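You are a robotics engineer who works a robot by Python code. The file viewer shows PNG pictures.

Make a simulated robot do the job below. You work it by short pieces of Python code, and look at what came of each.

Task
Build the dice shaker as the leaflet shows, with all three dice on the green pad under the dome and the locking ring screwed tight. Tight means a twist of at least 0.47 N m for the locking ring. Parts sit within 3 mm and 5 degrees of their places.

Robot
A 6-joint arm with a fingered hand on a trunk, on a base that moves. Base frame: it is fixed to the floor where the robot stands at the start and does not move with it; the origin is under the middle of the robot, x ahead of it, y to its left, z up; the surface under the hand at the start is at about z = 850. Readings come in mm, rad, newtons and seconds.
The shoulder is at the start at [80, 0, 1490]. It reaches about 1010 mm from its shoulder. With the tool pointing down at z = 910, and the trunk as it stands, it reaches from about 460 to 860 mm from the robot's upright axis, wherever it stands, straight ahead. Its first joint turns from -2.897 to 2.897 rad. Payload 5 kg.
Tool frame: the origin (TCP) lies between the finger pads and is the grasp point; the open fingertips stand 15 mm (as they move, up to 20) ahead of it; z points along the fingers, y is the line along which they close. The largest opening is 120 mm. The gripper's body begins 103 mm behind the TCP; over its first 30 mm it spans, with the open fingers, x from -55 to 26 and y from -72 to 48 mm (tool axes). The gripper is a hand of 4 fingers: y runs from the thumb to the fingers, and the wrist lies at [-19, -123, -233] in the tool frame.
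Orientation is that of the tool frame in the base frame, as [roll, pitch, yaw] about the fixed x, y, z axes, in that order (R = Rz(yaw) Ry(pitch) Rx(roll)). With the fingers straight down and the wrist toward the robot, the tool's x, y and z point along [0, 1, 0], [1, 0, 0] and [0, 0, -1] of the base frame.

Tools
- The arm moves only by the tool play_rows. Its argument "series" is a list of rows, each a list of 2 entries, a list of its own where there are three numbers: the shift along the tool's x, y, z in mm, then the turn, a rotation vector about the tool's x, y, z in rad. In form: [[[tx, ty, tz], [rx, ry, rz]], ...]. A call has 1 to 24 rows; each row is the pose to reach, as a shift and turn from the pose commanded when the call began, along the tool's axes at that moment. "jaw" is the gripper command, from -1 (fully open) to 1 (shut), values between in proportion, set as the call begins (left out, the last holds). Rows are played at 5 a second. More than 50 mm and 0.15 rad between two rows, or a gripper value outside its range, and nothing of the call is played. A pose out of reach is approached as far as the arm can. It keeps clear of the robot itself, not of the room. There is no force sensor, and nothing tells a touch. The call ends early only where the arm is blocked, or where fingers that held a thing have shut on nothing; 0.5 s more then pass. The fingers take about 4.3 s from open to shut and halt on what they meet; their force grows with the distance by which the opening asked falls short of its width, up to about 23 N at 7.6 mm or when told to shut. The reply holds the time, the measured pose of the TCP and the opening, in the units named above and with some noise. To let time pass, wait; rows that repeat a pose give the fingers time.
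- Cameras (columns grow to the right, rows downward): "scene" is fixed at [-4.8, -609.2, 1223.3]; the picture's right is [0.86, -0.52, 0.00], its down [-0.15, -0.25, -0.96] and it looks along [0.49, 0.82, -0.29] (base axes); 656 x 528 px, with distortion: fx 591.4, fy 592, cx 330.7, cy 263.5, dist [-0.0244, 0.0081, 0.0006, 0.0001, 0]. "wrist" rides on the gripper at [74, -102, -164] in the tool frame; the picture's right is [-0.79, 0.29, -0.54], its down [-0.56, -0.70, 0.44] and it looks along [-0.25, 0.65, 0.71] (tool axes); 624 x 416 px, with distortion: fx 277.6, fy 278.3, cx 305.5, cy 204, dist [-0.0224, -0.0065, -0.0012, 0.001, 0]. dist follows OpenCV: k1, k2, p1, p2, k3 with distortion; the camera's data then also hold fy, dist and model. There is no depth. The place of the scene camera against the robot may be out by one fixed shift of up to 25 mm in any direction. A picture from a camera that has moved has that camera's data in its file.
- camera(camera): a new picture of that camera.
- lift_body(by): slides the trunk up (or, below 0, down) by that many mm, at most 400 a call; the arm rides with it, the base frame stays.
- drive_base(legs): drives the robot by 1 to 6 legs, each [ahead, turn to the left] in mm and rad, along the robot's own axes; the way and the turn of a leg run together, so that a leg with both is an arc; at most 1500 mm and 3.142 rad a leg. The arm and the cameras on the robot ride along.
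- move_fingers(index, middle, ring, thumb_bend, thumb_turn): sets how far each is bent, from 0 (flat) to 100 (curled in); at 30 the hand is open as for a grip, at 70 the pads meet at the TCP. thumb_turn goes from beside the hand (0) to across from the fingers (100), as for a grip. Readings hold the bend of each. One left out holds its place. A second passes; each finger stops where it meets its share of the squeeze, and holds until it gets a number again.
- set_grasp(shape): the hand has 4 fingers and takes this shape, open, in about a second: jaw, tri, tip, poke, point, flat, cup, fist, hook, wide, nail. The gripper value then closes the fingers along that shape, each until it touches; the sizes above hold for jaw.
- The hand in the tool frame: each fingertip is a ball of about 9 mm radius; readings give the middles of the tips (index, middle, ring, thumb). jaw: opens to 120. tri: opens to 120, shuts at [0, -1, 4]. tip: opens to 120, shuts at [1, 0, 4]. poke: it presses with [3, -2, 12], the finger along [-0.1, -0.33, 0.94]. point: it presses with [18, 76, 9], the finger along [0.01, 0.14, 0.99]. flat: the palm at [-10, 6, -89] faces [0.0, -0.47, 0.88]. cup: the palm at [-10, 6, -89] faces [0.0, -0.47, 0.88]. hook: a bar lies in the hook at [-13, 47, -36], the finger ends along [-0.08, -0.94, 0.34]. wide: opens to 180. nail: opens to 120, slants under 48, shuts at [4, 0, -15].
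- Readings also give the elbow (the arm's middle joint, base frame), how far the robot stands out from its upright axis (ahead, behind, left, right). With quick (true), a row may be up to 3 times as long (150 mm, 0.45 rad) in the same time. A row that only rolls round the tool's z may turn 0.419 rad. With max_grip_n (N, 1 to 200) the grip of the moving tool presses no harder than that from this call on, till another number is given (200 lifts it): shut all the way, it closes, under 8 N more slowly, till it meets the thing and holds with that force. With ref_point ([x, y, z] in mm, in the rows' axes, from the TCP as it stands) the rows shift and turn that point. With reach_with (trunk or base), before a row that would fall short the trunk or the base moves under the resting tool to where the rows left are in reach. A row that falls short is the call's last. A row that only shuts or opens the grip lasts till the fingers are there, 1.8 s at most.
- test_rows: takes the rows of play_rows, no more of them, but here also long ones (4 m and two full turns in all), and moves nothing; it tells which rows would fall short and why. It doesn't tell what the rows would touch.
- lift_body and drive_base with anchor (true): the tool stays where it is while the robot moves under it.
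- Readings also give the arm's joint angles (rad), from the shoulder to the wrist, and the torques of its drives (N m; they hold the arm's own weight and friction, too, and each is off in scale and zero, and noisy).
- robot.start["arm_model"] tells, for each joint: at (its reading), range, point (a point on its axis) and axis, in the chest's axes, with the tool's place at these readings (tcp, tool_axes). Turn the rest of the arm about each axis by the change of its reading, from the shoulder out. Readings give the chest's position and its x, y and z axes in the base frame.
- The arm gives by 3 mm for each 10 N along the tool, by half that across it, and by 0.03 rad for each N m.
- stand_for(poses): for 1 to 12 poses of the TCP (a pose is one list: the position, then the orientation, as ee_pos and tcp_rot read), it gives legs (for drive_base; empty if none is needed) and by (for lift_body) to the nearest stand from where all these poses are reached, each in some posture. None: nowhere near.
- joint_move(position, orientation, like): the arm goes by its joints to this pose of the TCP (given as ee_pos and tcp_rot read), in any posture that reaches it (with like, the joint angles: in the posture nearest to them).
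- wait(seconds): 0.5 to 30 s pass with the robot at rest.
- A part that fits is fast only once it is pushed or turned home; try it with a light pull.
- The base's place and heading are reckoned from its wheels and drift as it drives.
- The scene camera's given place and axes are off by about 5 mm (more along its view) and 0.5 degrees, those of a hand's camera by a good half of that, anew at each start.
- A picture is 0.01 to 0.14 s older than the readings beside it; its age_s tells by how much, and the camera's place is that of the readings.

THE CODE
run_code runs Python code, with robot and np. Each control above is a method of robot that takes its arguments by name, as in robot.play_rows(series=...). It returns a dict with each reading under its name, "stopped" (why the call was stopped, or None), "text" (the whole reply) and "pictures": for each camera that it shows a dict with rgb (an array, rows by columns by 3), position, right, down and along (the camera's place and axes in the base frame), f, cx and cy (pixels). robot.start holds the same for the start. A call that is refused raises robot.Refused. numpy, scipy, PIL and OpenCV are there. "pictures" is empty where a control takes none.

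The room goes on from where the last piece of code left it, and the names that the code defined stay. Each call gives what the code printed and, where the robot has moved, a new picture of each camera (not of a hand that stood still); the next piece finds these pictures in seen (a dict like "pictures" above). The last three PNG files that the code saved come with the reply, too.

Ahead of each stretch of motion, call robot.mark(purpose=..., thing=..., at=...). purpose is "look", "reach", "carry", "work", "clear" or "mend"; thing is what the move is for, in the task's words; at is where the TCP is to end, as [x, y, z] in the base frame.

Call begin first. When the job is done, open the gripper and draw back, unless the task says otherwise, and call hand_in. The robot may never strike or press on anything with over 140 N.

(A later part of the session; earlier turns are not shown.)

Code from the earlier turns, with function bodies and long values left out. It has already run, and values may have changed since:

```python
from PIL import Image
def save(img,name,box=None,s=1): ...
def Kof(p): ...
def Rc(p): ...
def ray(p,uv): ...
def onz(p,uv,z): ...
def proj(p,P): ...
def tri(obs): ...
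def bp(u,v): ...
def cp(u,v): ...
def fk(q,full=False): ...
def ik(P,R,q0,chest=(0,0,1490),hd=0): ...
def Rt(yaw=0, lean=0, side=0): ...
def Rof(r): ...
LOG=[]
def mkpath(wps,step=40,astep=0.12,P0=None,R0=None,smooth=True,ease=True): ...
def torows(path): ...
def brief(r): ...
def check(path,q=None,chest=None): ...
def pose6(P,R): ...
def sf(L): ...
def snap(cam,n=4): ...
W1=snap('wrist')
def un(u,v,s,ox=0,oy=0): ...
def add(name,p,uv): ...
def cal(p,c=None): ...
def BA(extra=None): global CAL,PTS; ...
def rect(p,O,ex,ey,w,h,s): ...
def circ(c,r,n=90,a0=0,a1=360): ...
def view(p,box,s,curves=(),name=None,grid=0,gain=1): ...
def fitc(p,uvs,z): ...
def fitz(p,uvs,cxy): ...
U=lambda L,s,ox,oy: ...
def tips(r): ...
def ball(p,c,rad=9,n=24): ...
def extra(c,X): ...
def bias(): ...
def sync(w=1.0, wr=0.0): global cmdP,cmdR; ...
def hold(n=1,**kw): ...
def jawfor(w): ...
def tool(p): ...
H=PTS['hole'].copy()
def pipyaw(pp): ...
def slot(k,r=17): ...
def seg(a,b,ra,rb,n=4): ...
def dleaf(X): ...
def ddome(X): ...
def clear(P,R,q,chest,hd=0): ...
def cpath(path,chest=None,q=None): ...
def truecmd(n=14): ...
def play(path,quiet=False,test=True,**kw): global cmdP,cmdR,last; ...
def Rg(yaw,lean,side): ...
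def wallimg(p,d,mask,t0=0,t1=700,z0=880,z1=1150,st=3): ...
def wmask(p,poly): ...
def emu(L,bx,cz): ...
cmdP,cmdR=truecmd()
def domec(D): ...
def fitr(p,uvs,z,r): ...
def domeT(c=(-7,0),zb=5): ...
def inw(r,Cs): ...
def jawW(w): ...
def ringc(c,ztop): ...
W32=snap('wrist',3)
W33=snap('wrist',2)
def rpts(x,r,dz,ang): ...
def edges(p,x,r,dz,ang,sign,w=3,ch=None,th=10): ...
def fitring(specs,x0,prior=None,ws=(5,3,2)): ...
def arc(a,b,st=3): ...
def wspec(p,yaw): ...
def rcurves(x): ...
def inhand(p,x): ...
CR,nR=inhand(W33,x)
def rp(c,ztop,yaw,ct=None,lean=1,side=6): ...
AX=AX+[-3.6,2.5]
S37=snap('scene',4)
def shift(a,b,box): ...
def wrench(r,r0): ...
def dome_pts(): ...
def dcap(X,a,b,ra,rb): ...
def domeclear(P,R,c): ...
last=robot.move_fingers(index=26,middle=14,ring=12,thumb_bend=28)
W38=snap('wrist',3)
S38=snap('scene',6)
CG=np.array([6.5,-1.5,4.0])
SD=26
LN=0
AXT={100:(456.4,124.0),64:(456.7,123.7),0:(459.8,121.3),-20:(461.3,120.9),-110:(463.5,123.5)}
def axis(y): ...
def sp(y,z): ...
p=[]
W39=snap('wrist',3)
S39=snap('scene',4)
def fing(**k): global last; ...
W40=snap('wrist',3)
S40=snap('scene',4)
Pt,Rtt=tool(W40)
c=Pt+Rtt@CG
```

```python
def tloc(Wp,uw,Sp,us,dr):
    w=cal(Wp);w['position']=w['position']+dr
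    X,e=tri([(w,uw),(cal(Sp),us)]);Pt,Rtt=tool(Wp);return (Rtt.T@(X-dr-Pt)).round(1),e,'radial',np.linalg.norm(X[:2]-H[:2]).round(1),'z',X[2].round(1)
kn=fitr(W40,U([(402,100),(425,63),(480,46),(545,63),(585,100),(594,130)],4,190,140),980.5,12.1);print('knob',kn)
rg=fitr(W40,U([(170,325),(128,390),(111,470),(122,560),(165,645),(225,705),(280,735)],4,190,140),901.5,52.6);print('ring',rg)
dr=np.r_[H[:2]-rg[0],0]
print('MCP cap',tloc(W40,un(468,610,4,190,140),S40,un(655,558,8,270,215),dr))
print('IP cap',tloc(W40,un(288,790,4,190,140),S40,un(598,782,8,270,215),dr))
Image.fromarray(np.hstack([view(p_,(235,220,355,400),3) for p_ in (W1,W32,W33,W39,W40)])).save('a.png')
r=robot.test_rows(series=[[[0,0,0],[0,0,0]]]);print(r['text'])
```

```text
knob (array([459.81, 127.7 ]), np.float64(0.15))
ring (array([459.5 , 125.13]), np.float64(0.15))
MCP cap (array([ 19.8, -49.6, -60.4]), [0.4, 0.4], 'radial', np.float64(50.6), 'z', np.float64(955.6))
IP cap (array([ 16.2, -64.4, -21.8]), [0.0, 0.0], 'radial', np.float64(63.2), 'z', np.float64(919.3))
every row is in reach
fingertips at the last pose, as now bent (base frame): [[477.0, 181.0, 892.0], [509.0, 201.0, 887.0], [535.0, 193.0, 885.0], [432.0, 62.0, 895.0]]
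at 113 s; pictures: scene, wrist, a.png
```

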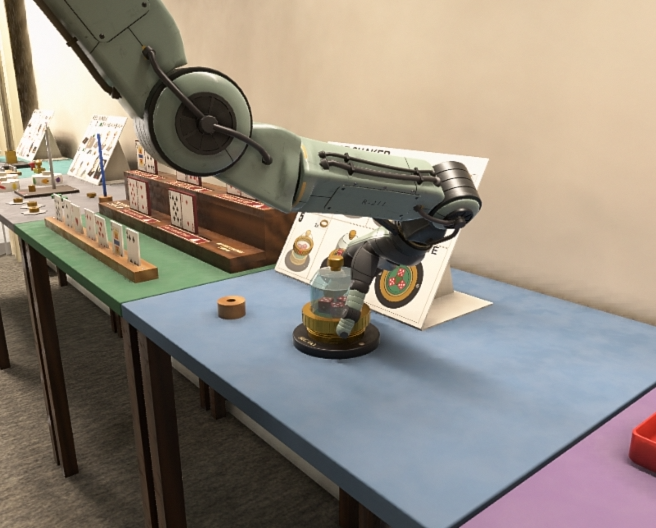

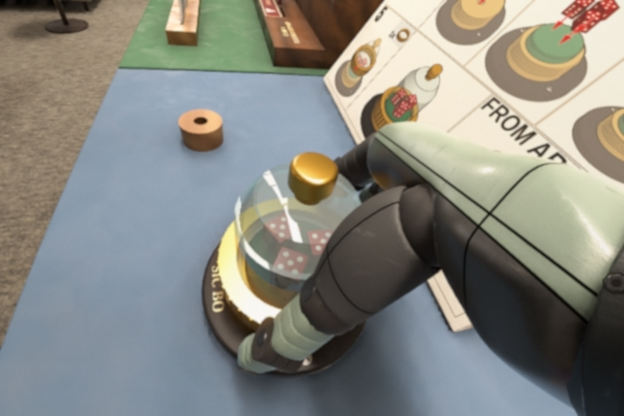

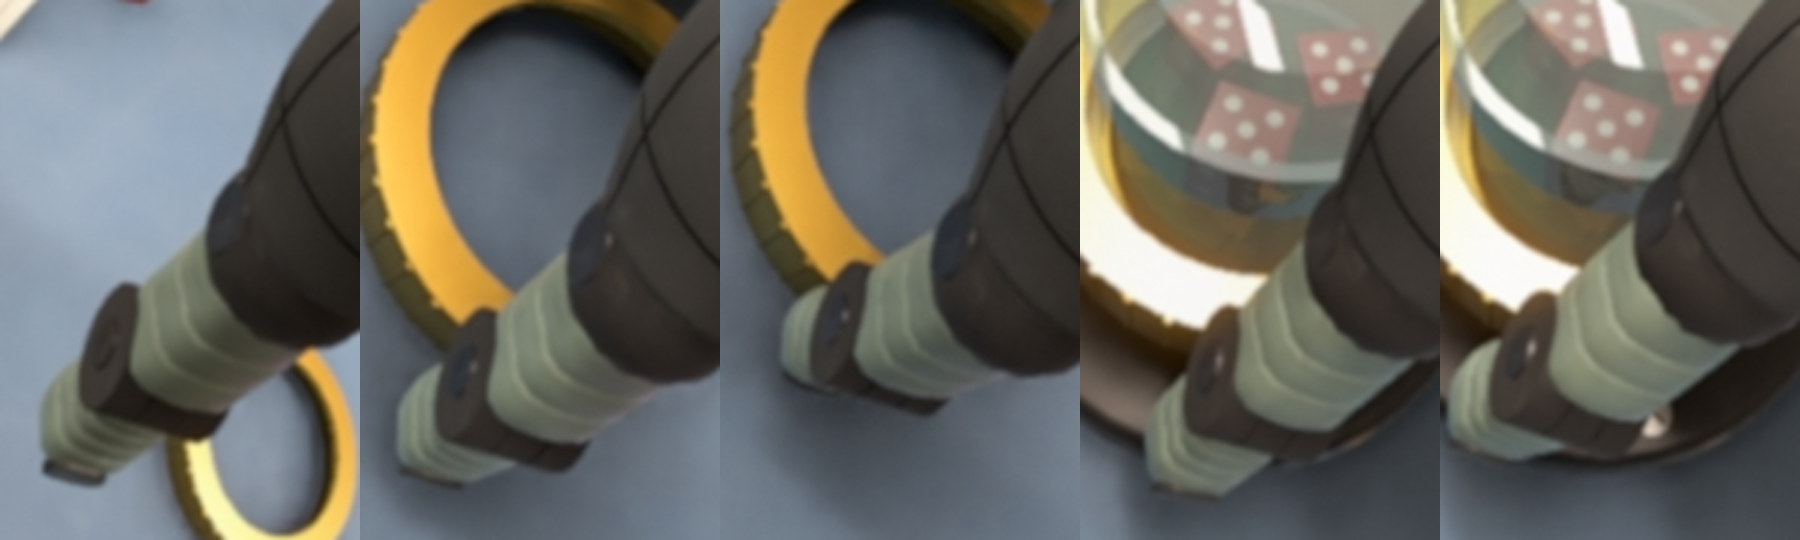

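```python
last=robot.wait(seconds=0.7);LOG.append(last);brief(last)
W41=snap('wrist',3);S41=snap('scene',4)
print('knob',shift(W39,W41,(285,148,342,205)),'ring',shift(W39,W41,(215,260,260,330)),'base',shift(W39,W41,(170,100,235,160)))
view(W41,(190,140,390,390),4,name='a.png')
view(S41,(270,215,400,365),8,name='b.png',gain=1.4)
```

```text
t 114.2 stop None pos [465.3, 123.1, 892.7] cmd [464.271 122.279 893.246] drot [ 0.003  0.    -0.003] w 106.4 bend [38.0, 20.0, 17.0, 26.0, 95.0]
  q [0.065, 0.483, 0.0, 0.894, 0.75, -1.574, -1.173] tq [0.1, 28.05, -0.26, 6.87, 1.35, -0.29, 0.02] chest [-99.3, -0.7, 1539.5]
  tips [[7.4, 55.8, 5.2], [-14.6, 89.9, 1.0], [-39.2, 92.2, -8.5], [6.6, -64.9, 2.6]]
knob (0.95, array([-0.51, -1.11])) ring (0.98, array([-0.16, -0.26])) base (1.0, array([-0.08, -0.25]))
at 114 s; pictures: scene, wrist, a.png, b.png
```

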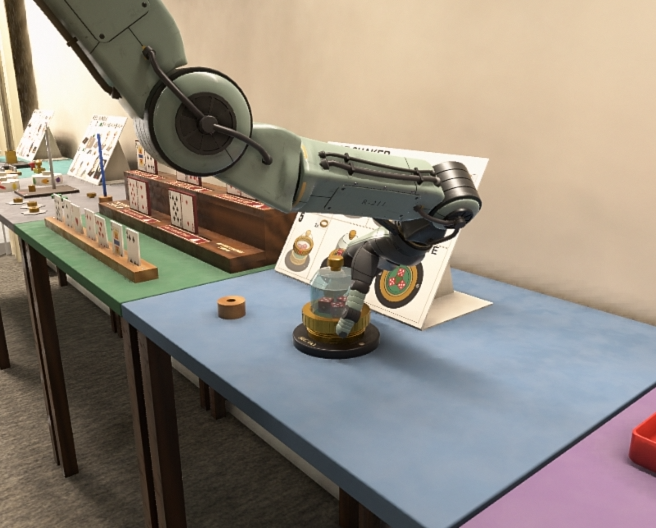

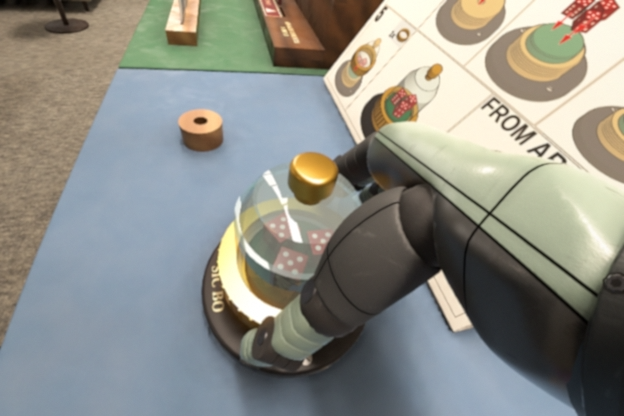

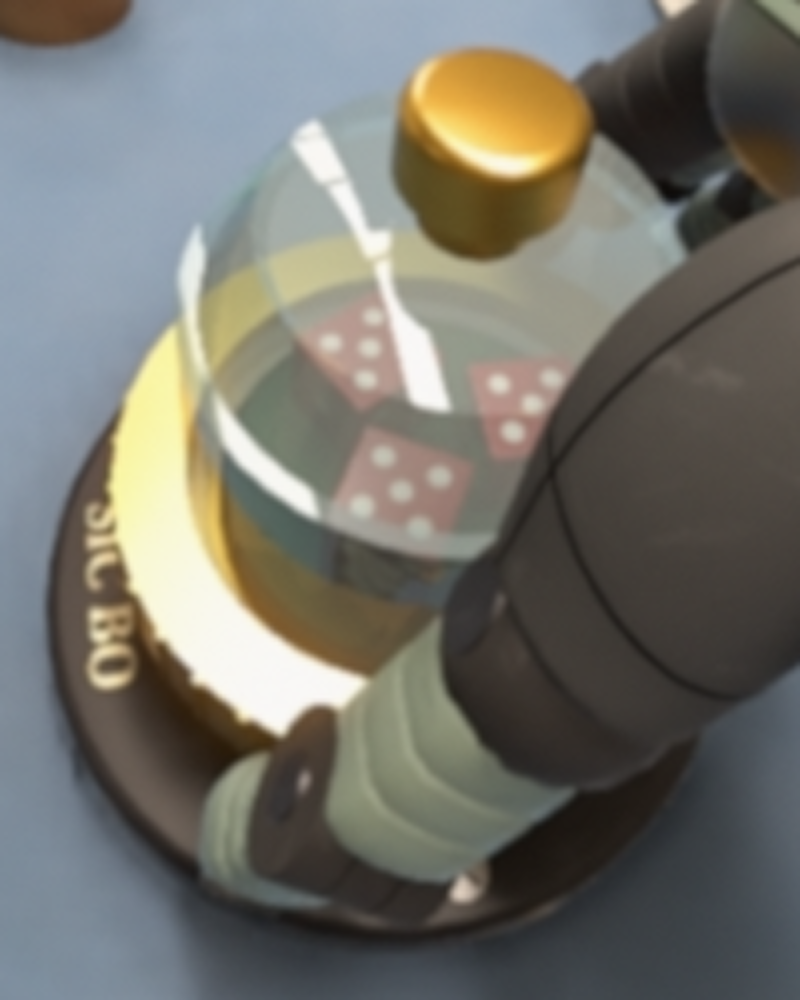

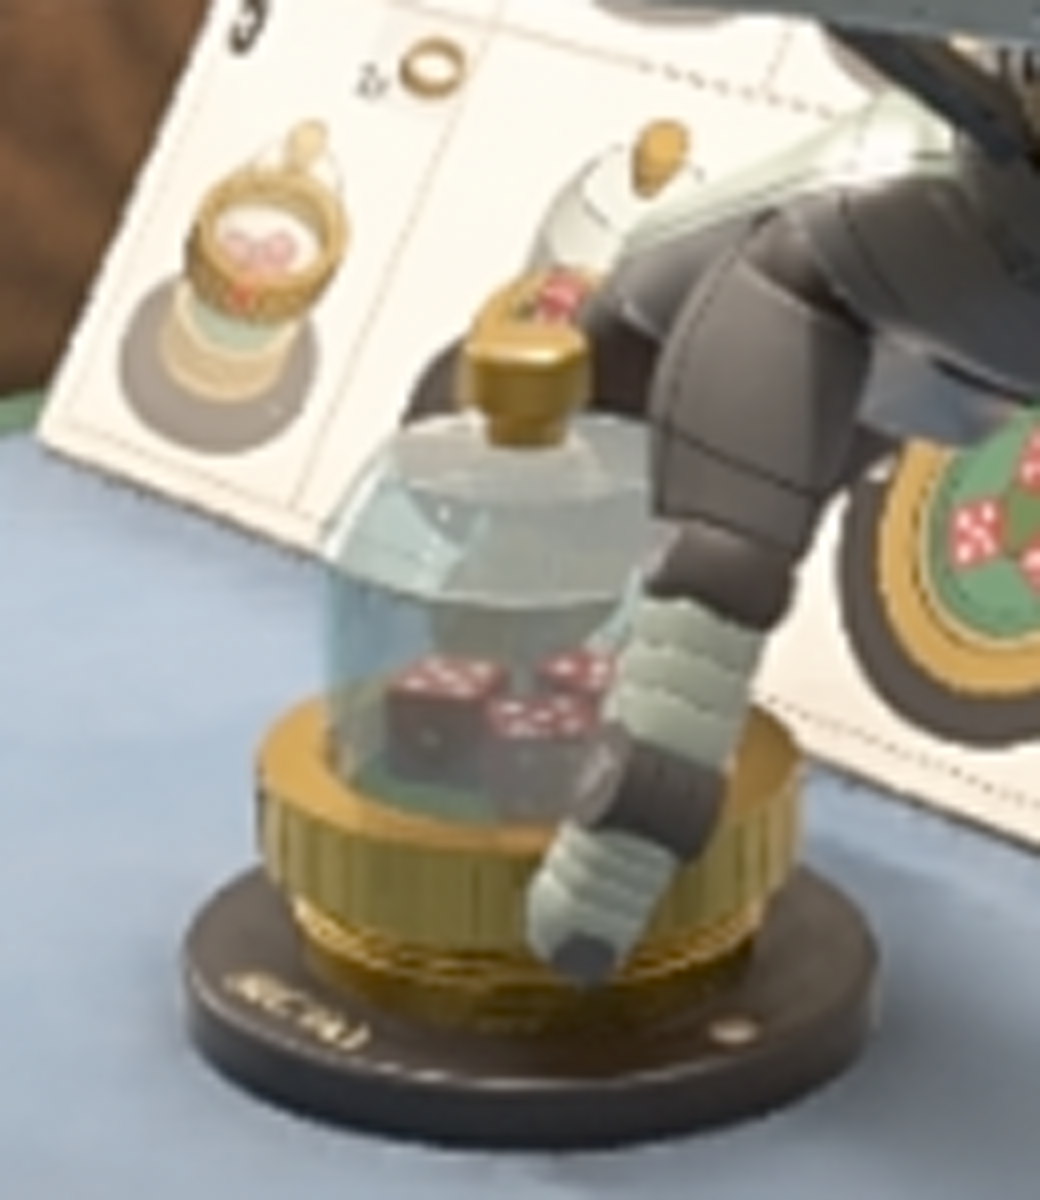

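```python
AXT[64]=(458.2,123.6);AXT[68]=(458.2,123.6)
CG=np.array([6.8,1.0,4.0])
robot.mark(purpose='work',thing='locking ring',at=sp(-110,889)[0].tolist())
play([sp(68,892.5),sp(67.5,892),sp(66,891.5),sp(63,891.2)])
W42=snap('wrist',2)
play([sp(y,891) for y in (59,53,46,39,32,25,19,15)])
W43=snap('wrist',3);S43=snap('scene',5)
Pt,Rtt=tool(W43);c=Pt+Rtt@CG;print(c)
Image.fromarray(np.hstack([view(W42,(190,140,390,390),4),view(W43,(190,140,390,390),4,[circ((*c[:2],850),66.5),circ((*c[:2],901),52.6),circ((*c[:2],980.5),12.1,30)])])).save('a.png')
Image.fromarray(np.vstack([view(S_,(290,300,385,355),12,rcurves(np.array([*H[:2],900,0,0]))[2:],gain=1.3) for S_ in (S41,S43)])).save('b.png')
```

```text
t 115.4 stop None pos [465.8, 122.4, 893.3] cmd [464.779 119.102 891.814] drot [ 0.002 -0.003  0.004] w 106.3 bend [40.0, 20.0, 17.0, 24.0, 95.0]
  q [0.077, 0.442, 0.0, 0.963, 0.764, -1.546, -1.105] tq [4.52, 27.17, -0.35, 6.96, -0.05, -0.57, -0.14] chest [-100.3, 0.7, 1539.3]
  tips [[8.6, 52.8, 6.3], [-14.6, 89.9, 1.0], [-39.2, 92.2, -8.5], [6.1, -68.2, 1.3]]
t 117.4 stop None pos [465.0, 115.7, 891.6] cmd [460.495 113.983 891.614] drot [ 0.    -0.004 -0.002] w 106.7 bend [40.0, 20.0, 17.0, 24.0, 95.0]
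  q [0.08, 0.042, 0.0, 1.52, 0.644, -1.094, -0.354] tq [1.95, 11.4, -0.34, 7.58, 0.41, -0.41, -0.2] chest [-98.0, -0.9, 1540.0]
  tips [[8.6, 52.8, 6.3], [-14.6, 89.9, 1.0], [-39.2, 92.2, -8.5], [6.1, -68.2, 1.3]]
[463.261 124.705 890.941]
at 117 s; pictures: scene, wrist, a.png, b.png
```

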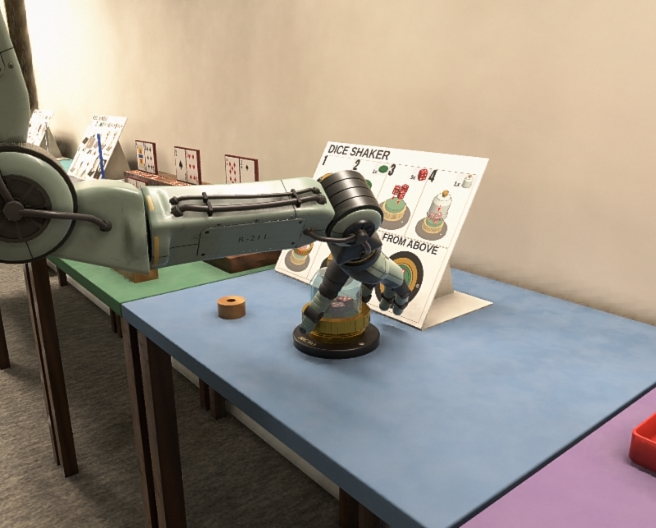

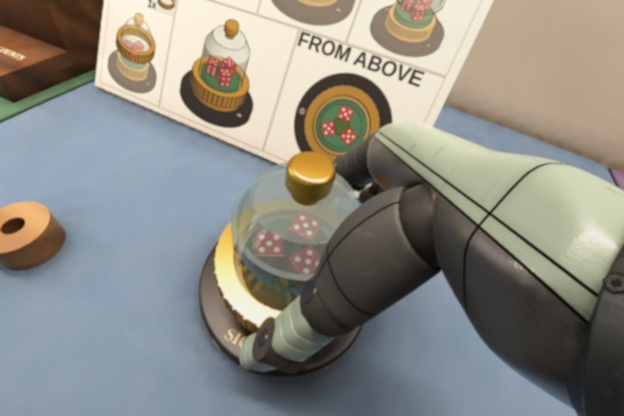

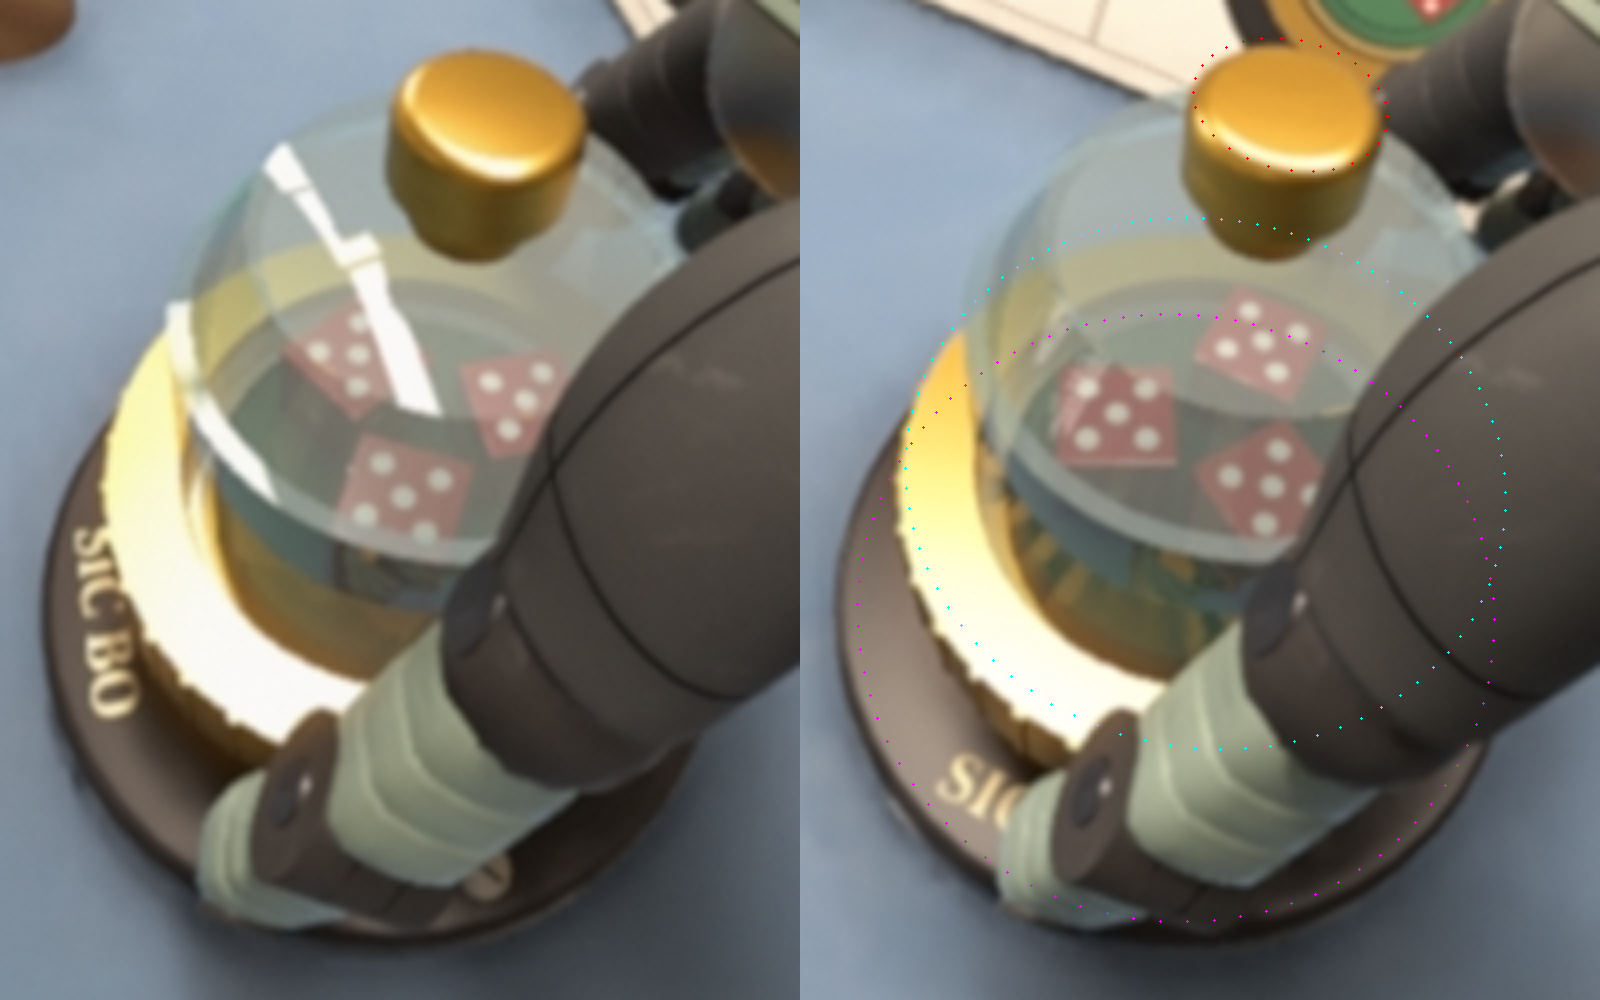

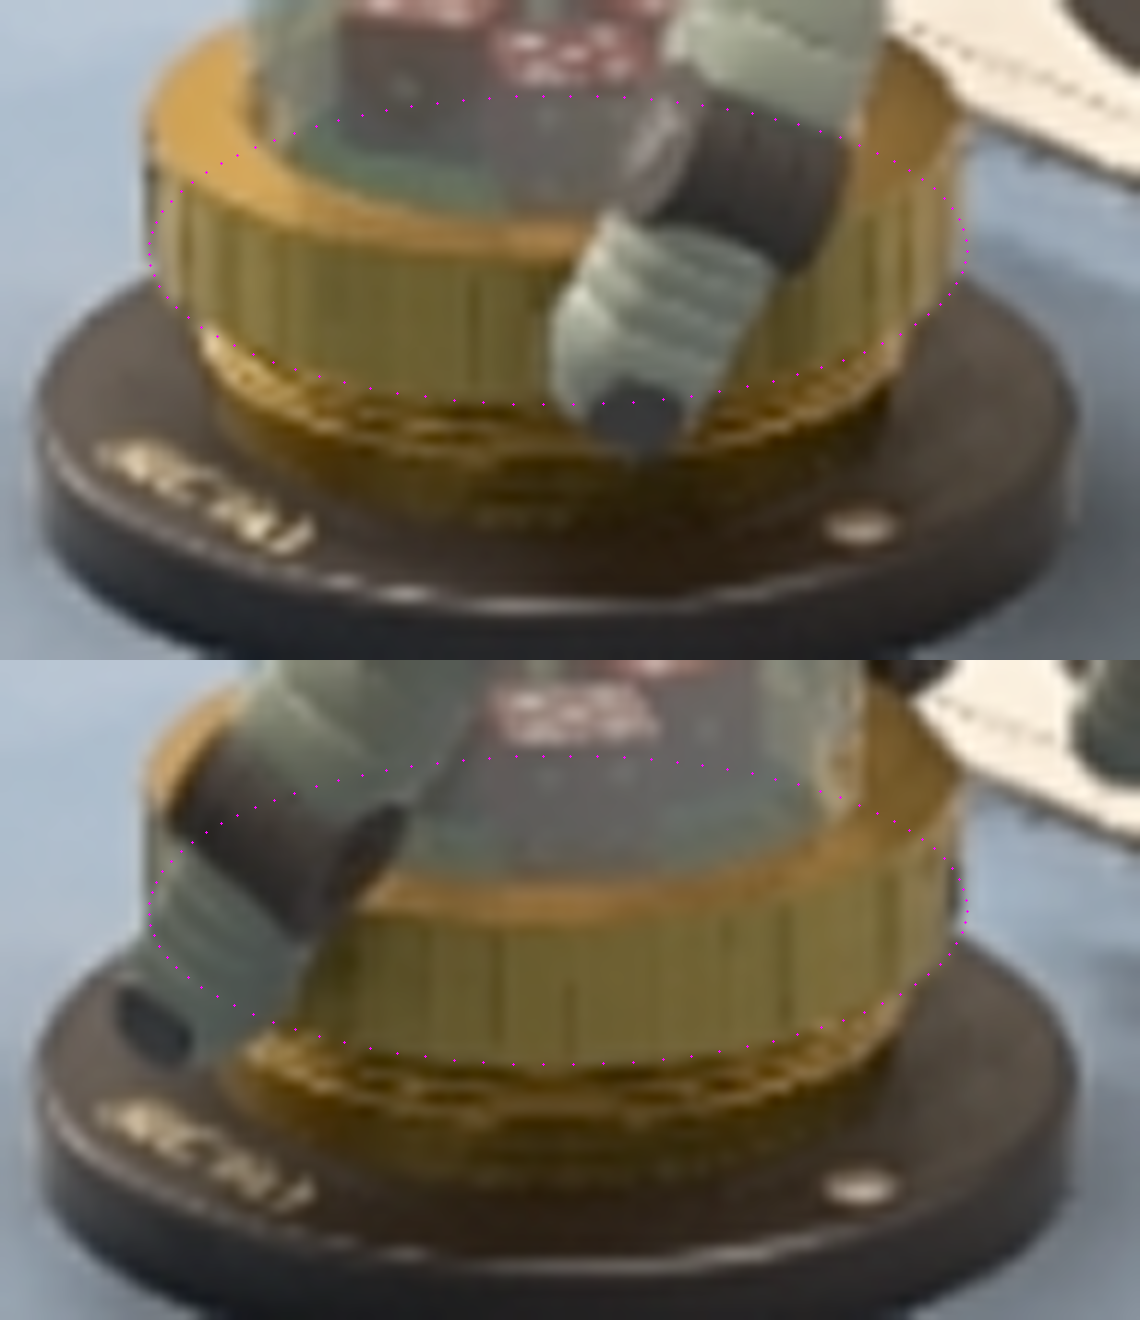

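```python
CG=np.array([6.8,-0.5,4.0])
def sweep(y0,y1,z0,z1,st=7.5):
    n=int(np.ceil(abs(y1-y0)/st))+1;w=np.ones(n);w[0]=w[-1]=.5;t=np.cumsum(w)/w.sum()
    return [sp(y0+(y1-y0)*a,z0+(z1-z0)*a) for a in t]
play(sweep(15,-50,891,890.5))
W44=snap('wrist',2);S44=snap('scene',6)
Pt,Rtt=tool(W44);c=Pt+Rtt@CG;print(c)
def ringz(S_,a0=-150,a1=-95,z0=900):
    out=[]
    for dz,ch,sg in ((0,(1,-1,0),-1),(-17.5,(0,1,1),-1)):
        x=np.array([*H[:2],z0,0,0.]);a,uv,n=edges(S_,x,52.6,dz,arc(a0,a1,2),sg,3,ch,4)
        zs=[]
        for ai,ui in zip(a,uv):
            P=rpts(x,52.6,dz,np.array([ai]))[0];u0=proj(cal(S_),P)[0];u1=proj(cal(S_),P+[0,0,1])[0];zs.append(P[2]+(ui[1]-u0[1])/(u1[1]-u0[1]))
        out.append((round(float(np.median(zs)),2),len(zs)))
    return out
print([ringz(S_,-125,-100) for S_ in (S38,S43,S44)])
Image.fromarray(np.hstack([view(W43,(190,140,390,390),4),view(W44,(190,140,390,390),4,[circ((*c[:2],850),66.5),circ((*c[:2],901),52.6),circ((*c[:2],980.5),12.1,30)])])).save('a.png')
view(S44,(270,215,410,365),8,name='b.png',gain=1.4)
```

```text
t 120.0 stop None pos [458.6, 116.6, 891.8] cmd [456.33  116.328 891.114] drot [-0.     0.001  0.   ] w 109.2 bend [40.0, 20.0, 17.0, 22.0, 95.0]
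  q [-0.412, -0.106, 0.0, 1.682, -0.586, -1.044, 1.599] tq [-3.42, 9.76, -0.52, 8.17, 0.28, 0.58, -0.21] chest [-98.8, -2.1, 1539.8]
  tips [[8.6, 52.8, 6.3], [-14.6, 89.9, 1.0], [-37.9, 92.1, -8.9], [5.3, -70.6, 0.6]]
[465.296 120.915 891.024]
[[(902.03, 13), (882.8, 12)], [(901.39, 13), (882.58, 13)], [(900.95, 13), (882.41, 13)]]
at 120 s; pictures: scene, wrist, a.png, b.png
```

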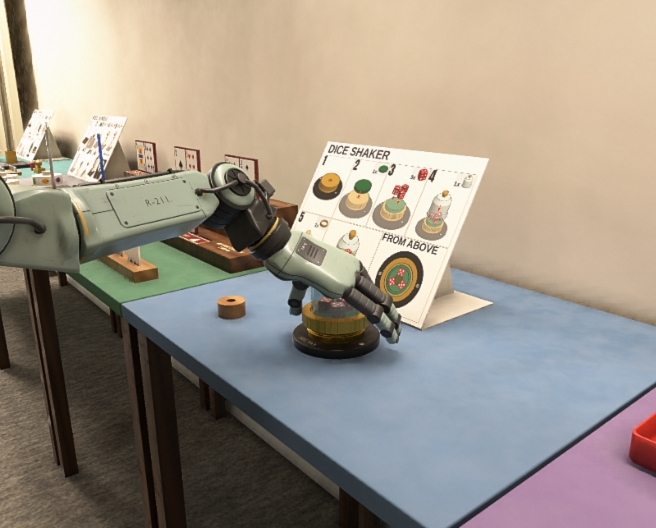

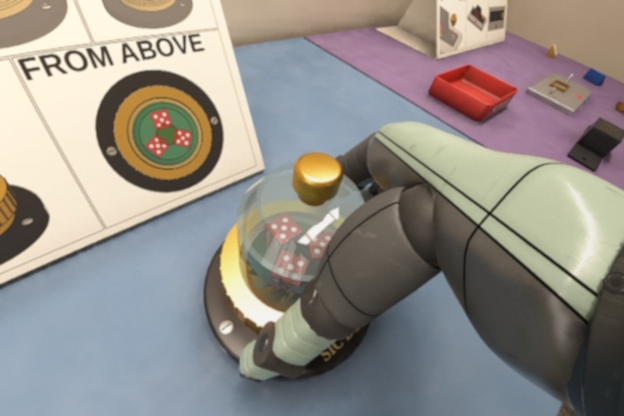

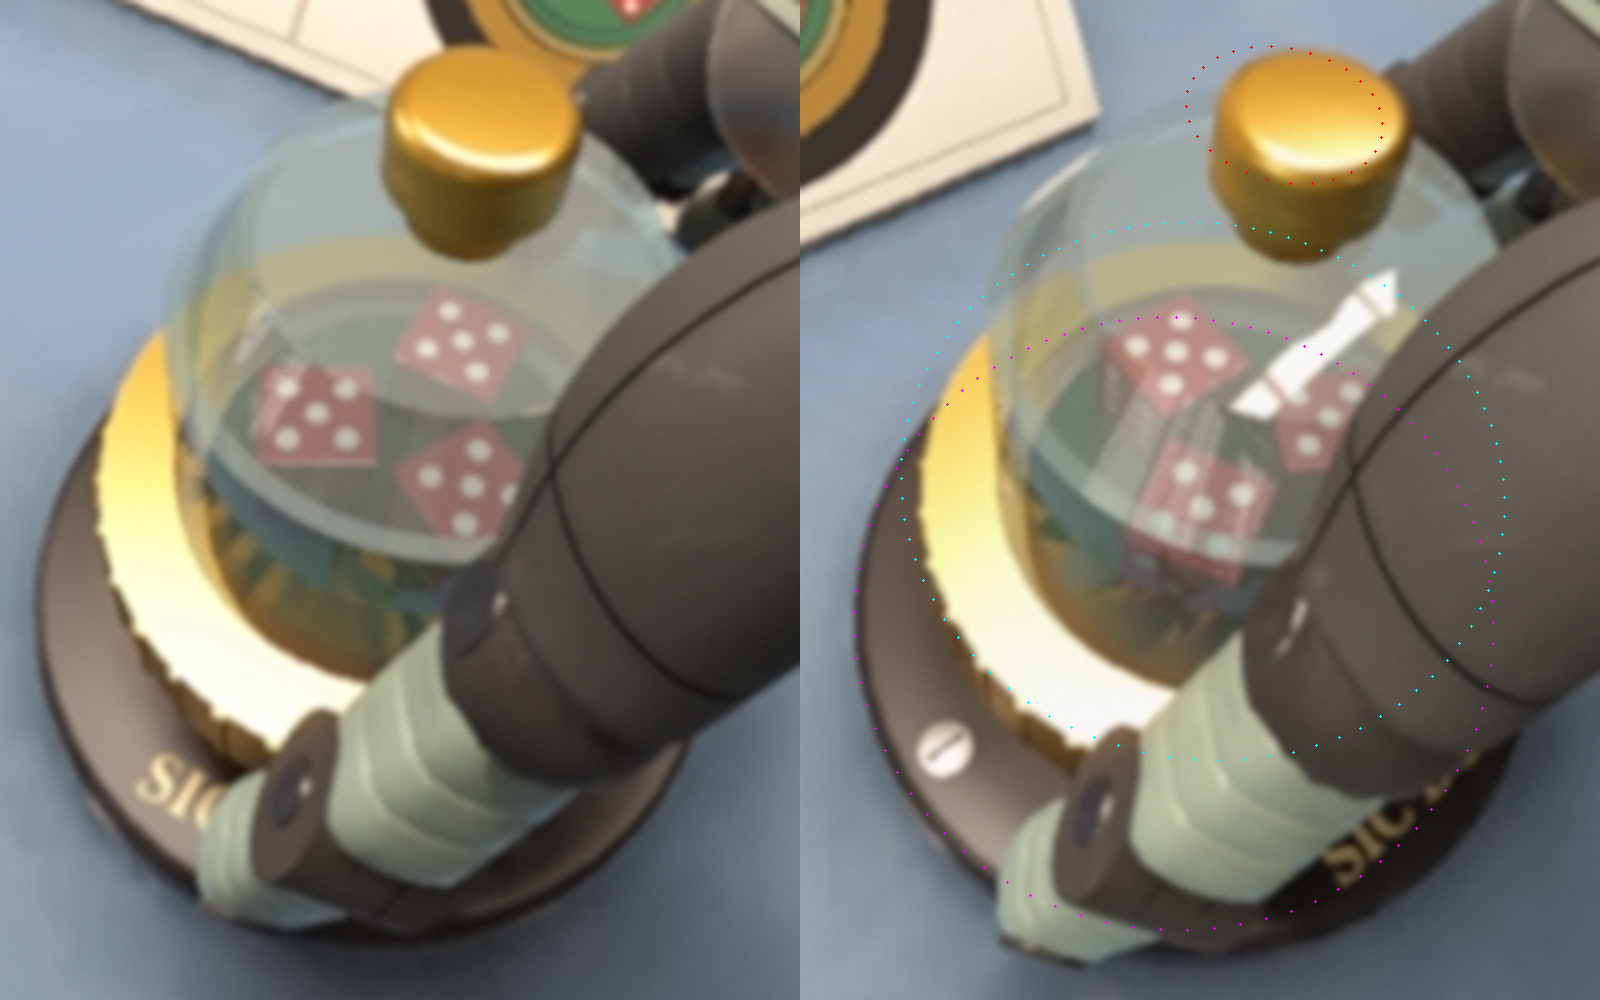

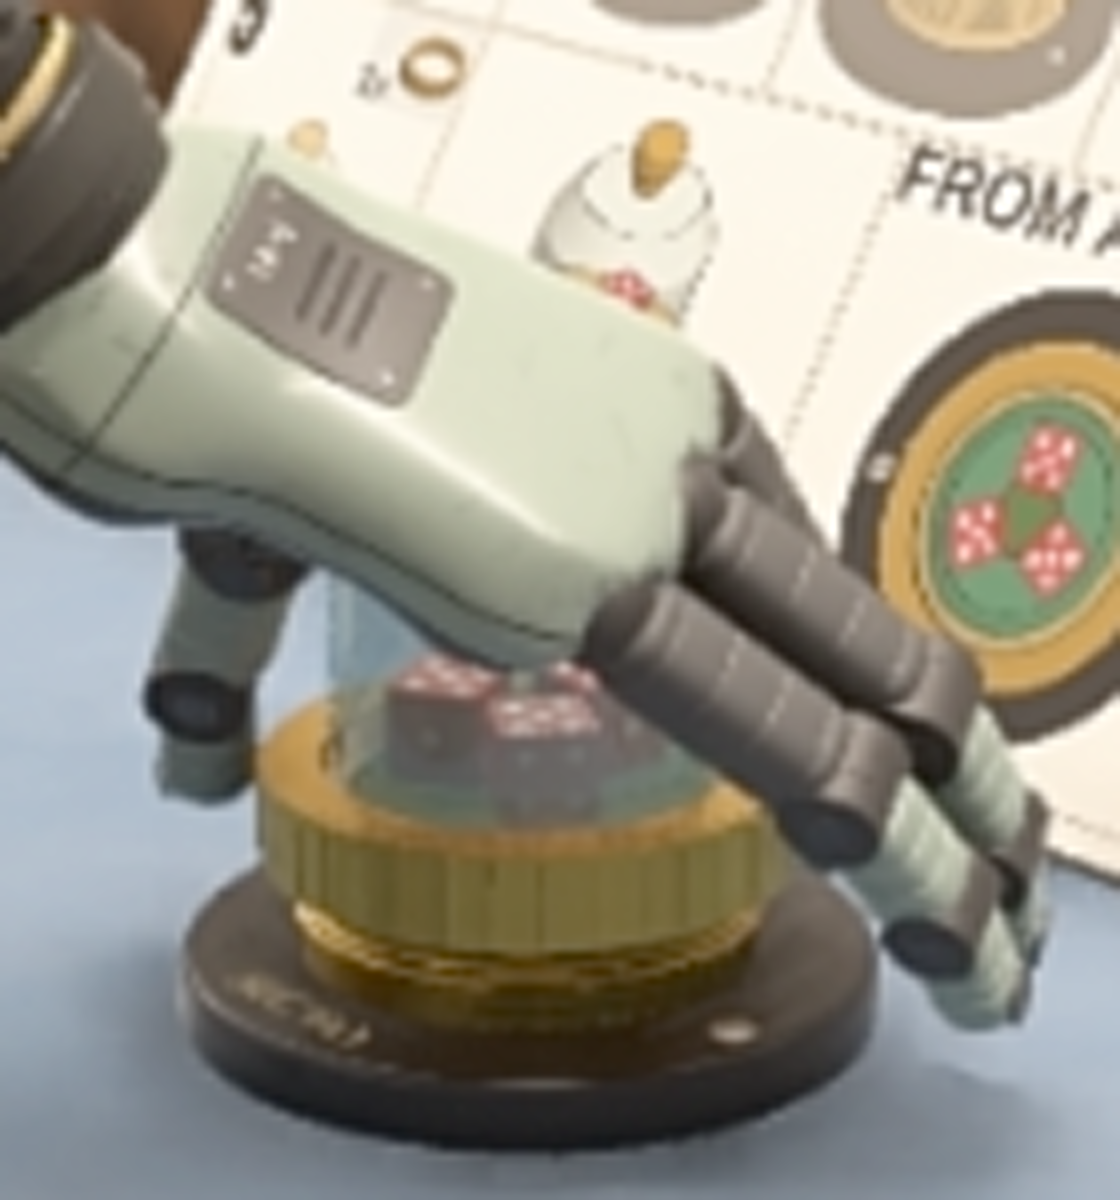

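```python
fing(thumb_bend=48)
CG=np.array([6.3,-1.5,4.0])
play(sweep(-50,-112,890.5,890.3))
W45=snap('wrist',2);S45=snap('scene',6)
Pt,Rtt=tool(W45);c=Pt+Rtt@CG;print(c)
Image.fromarray(np.hstack([view(W44,(190,140,390,390),4),view(W45,(190,140,390,390),4,[circ((*c[:2],850),66.5),circ((*c[:2],900),52.6),circ((*c[:2],980.5),12.1,30)])])).save('a.png')
view(S45,(270,215,410,365),8,name='b.png',gain=1.4)
```

```text
t 121.3 stop None pos [458.2, 116.7, 891.6] cmd [456.33  116.328 891.114] drot [-0.001  0.002  0.   ] w 103.1 bend [40.0, 20.0, 17.0, 38.0, 95.0]
  q [-0.412, -0.108, 0.0, 1.682, -0.588, -1.044, 1.599] tq [-3.89, 9.78, -0.18, 8.17, -0.06, 0.83, -0.05] chest [-98.9, -1.9, 1539.8]
  tips [[8.6, 52.8, 6.3], [-14.6, 89.9, 1.0], [-37.9, 92.1, -8.9], [8.0, -65.8, 1.6]]
t 123.8 stop None pos [456.8, 120.7, 891.0] cmd [456.062 124.887 891.133] drot [-0.008  0.001 -0.004] w 102.6 bend [38.0, 20.0, 17.0, 38.0, 95.0]
  q [-0.602, 0.323, 0.0, 1.14, -0.702, -1.808, 2.665] tq [-5.81, 28.39, -0.17, 8.23, -0.44, 0.42, -0.11] chest [-98.9, -0.5, 1539.3]
  tips [[8.2, 56.8, 6.0], [-14.6, 89.9, 1.0], [-37.9, 92.1, -8.9], [7.6, -60.4, 0.1]]
[465.8   118.854 889.029]
at 124 s; pictures: scene, wrist, a.png, b.png
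```

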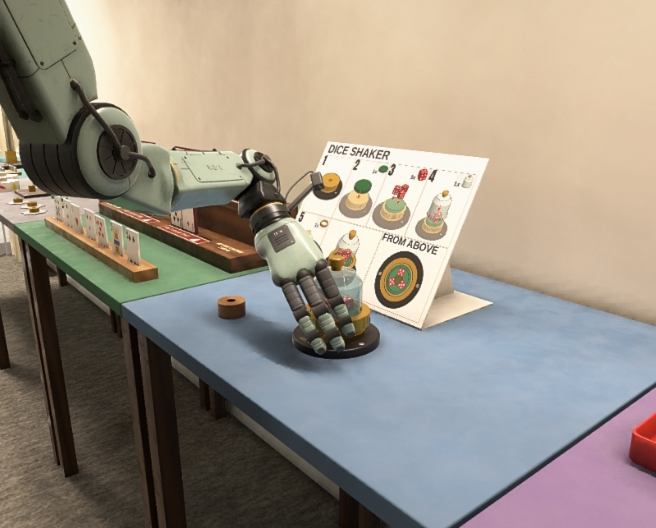

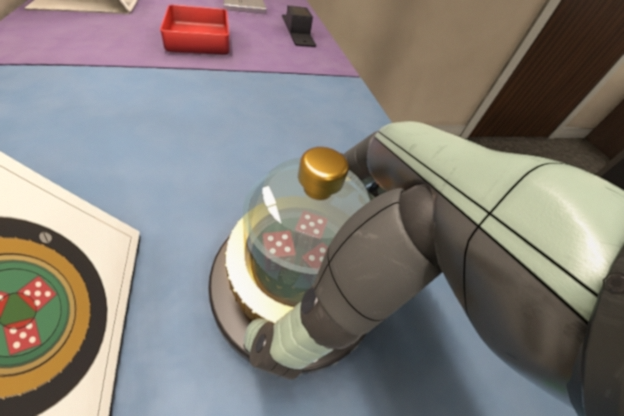

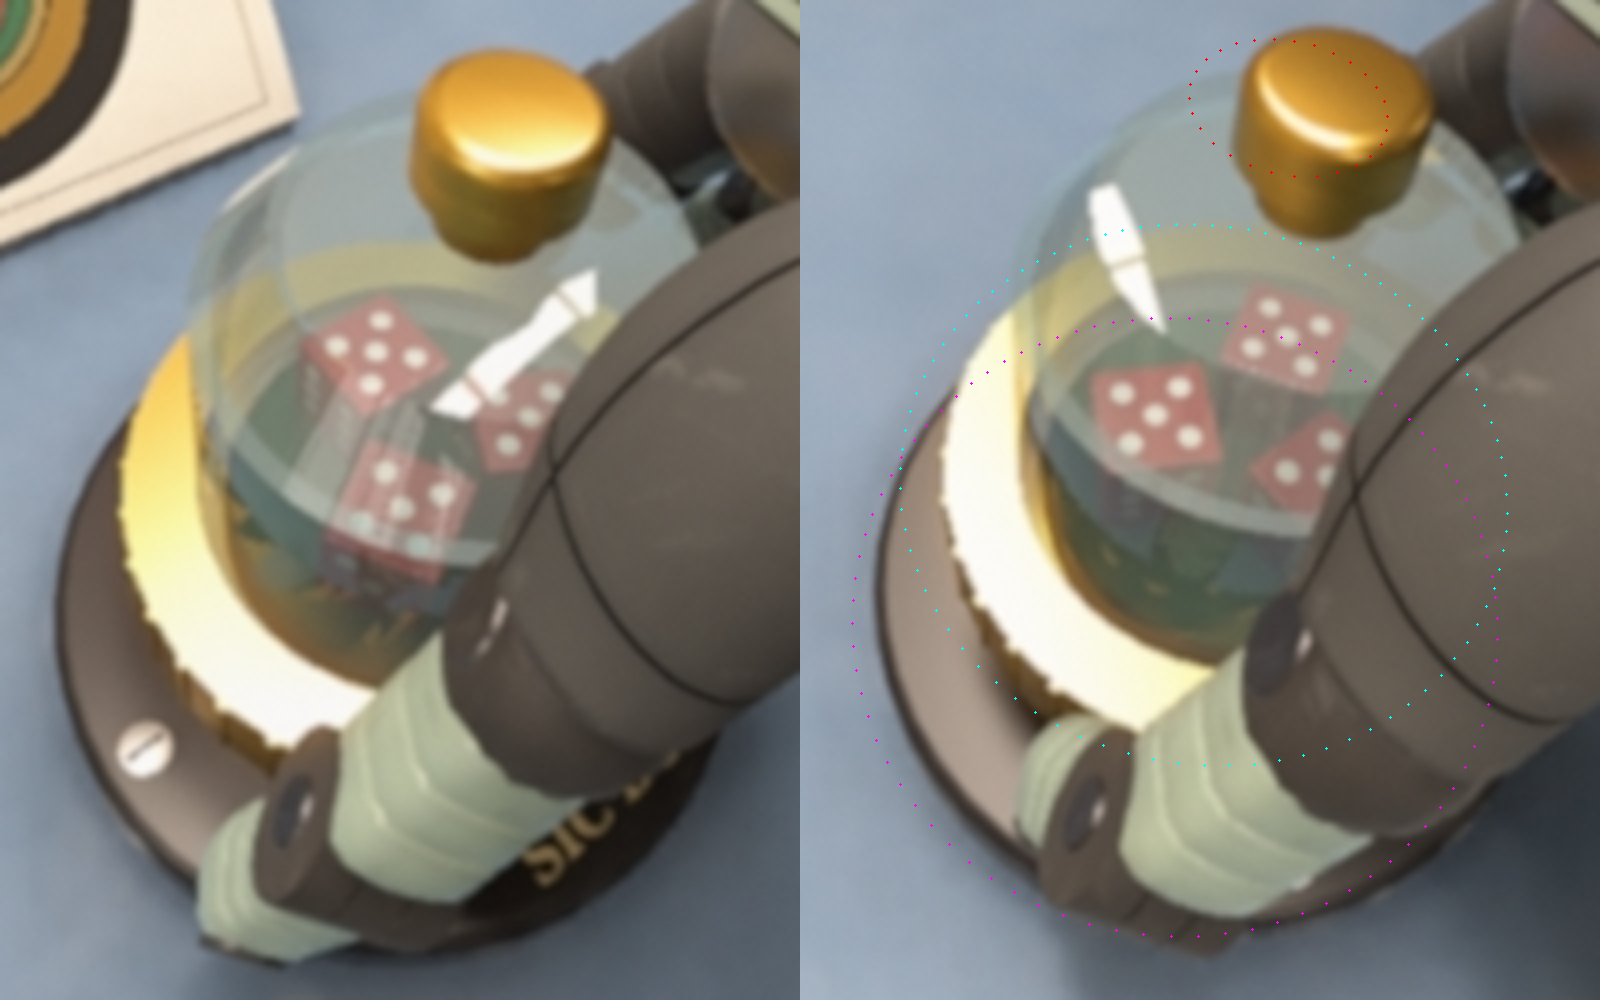

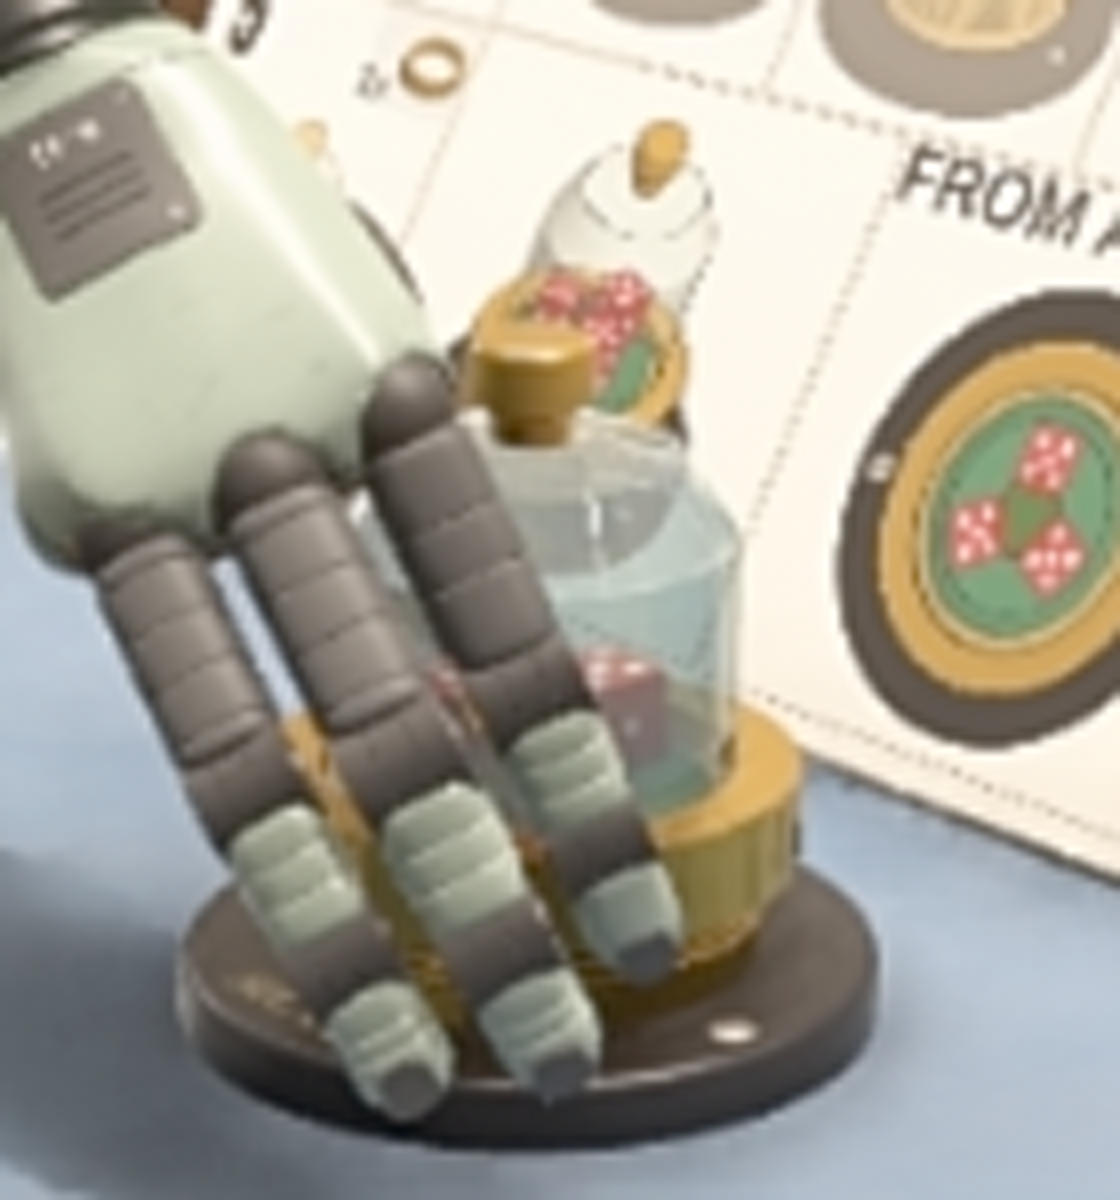

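```python
AXT={68:(458.3,123.6),15:(459.5,123.0),-50:(461.3,121.3),-112:(460.5,119.2)}
CG=np.array([6.8,-0.5,4.0])
robot.mark(purpose='reach',thing='locking ring',at=sp(68,891)[0].tolist())
fing(index=29,thumb_bend=28)
play(sweep(-112,68,891,891,8.2))
FREE68=last
W46=snap('wrist',2);S46=snap('scene',6)
Pt,Rtt=tool(W46);c=Pt+Rtt@CG;print(c,ringz(S38,-160,-125),ringz(S46,-160,-125))
view(W46,(190,140,390,390),4,[circ((*c[:2],850),66.5),circ((*c[:2],900),52.6),circ((*c[:2],980.5),12.1,30)],'a.png')
Image.fromarray(np.vstack([view(S_,(290,300,385,355),12,rcurves(np.array([*H[:2],900,0,0]))[2:],gain=1.3) for S_ in (S39,S46)])).save('b.png')
```

```text
t 125.1 stop None pos [456.2, 124.0, 892.1] cmd [456.062 124.887 891.133] drot [-0.004 -0.001 -0.004] w 132.7 bend [27.0, 20.0, 17.0, 17.0, 94.0]
  q [-0.606, 0.325, 0.0, 1.143, -0.698, -1.81, 2.667] tq [-0.32, 22.69, -0.57, 7.2, -1.68, -0.51, -0.06] chest [-99.1, 0.4, 1539.9]
  tips [[8.8, 74.3, 1.8], [-14.6, 89.9, 1.0], [-37.9, 92.1, -8.9], [10.8, -74.0, 1.3]]
Traceback (most recent call last):
  File "code73", line 6, in <module>
    play(sweep(-112,68,891,891,8.2))
    ~~~~^^^^^^^^^^^^^^^^^^^^^^^^^^^^
  File "code30", line 24, in play
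    if 'every row is in reach' not in t: raise RuntimeError(t)
                                         ^^^^^^^^^^^^^^^^^^^^^
RuntimeError: would fall short: row 23 (row 23: joint 6 at its end (1 is at the shoulder); short by 1.0 mm and 2.775 rad; another posture of the arm reaches the last pose; with reach_with the robot looks for a place from which the rows are in reach)
fingertips at the last pose, as now bent (base frame): [[485.0, 193.0, 894.0], [511.0, 200.0, 885.0], [536.0, 192.0, 883.0], [429.0, 56.0, 896.0]]
at 125 s; pictures: scene, wrist
```

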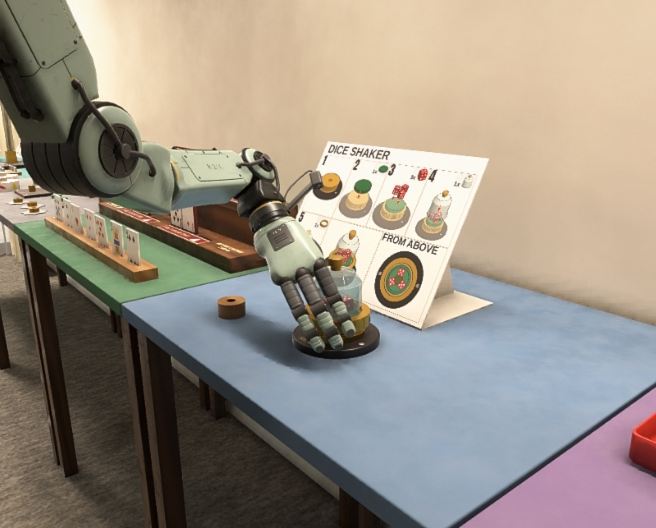

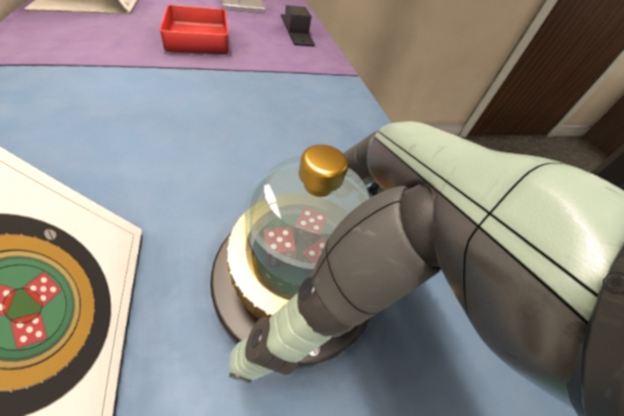

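```python
def axfit(Wp,yaw,ztop,c0=None):
    Pt,Rtt=tool(Wp);c=Pt+Rtt@CG
    x=np.array([*(c[:2] if c0 is None else c0),ztop,0,0.])
    x=fitring([(Wp,52.6,0,arc(yaw+70,yaw+160,2),-1,(.5,.5,0))],x,prior=[99,99,.02,1e-4,1e-4],ws=(9,5,3))
    off=x[:2]-c[:2];print('ring off world',off,'tool',(Rtt.T@np.r_[off,0])[:2],'=> cmd axis',(cmdP+cmdR@CG)[:2]+off);return x
W46=snap('wrist',2);x=axfit(W46,-112,899.5,(460,118.5))
view(W46,(190,140,390,390),4,rcurves(x)[:2]+[circ((*x[:2],980),12.1,30),circ((*x[:2],849.5),66.5)],'c.png')
play(sweep(-112,66,891,891,8.2))
FREE68=last
W47=snap('wrist',2);S47=snap('scene',6);x=axfit(W47,66,899.8)
print(ringz(S38,-160,-125),ringz(S47,-160,-125))
view(W47,(190,140,390,390),4,rcurves(x)[:2]+[circ((*x[:2],980),12.1,30),circ((*x[:2],849.5),66.5)],'a.png')
Image.fromarray(np.vstack([view(S_,(290,300,385,355),12,rcurves(np.array([*H[:2],900,0,0]))[2:],gain=1.3) for S_ in (S39,S47)])).save('b.png')
```

```text
fit [458.24 117.85 899.5 ] tilt deg [-0. -0.] n [44] med 0.31
ring off world [-7.373 -4.207] tool [-4.705  6.68 ] => cmd axis [456.17  118.198]
t 130.2 stop None pos [465.2, 120.5, 891.5] cmd [465.734 120.835 891.614] drot [ 0.001 -0.005  0.001] w 130.4 bend [28.0, 20.0, 17.0, 23.0, 93.0]
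  q [0.072, 0.469, 0.0, 0.915, 0.756, -1.559, -1.152] tq [-0.03, 27.92, -0.29, 7.2, 1.59, -0.29, 0.03] chest [-99.2, 0.3, 1539.9]
  tips [[7.9, 72.2, 2.5], [-14.6, 89.9, 1.0], [-37.9, 92.1, -8.9], [8.9, -72.9, 1.9]]
fit [458.45 123.92 899.8 ] tilt deg [-0.  0.] n [45] med 0.28
ring off world [-0.238 -0.578] tool [-0.014 -0.625] => cmd axis [458.107 123.   ]
[(901.87, 18), (882.45, 15)] [(900.21, 18), (882.32, 15)]
at 130 s; pictures: scene, wrist, c.png, a.png, b.png
```

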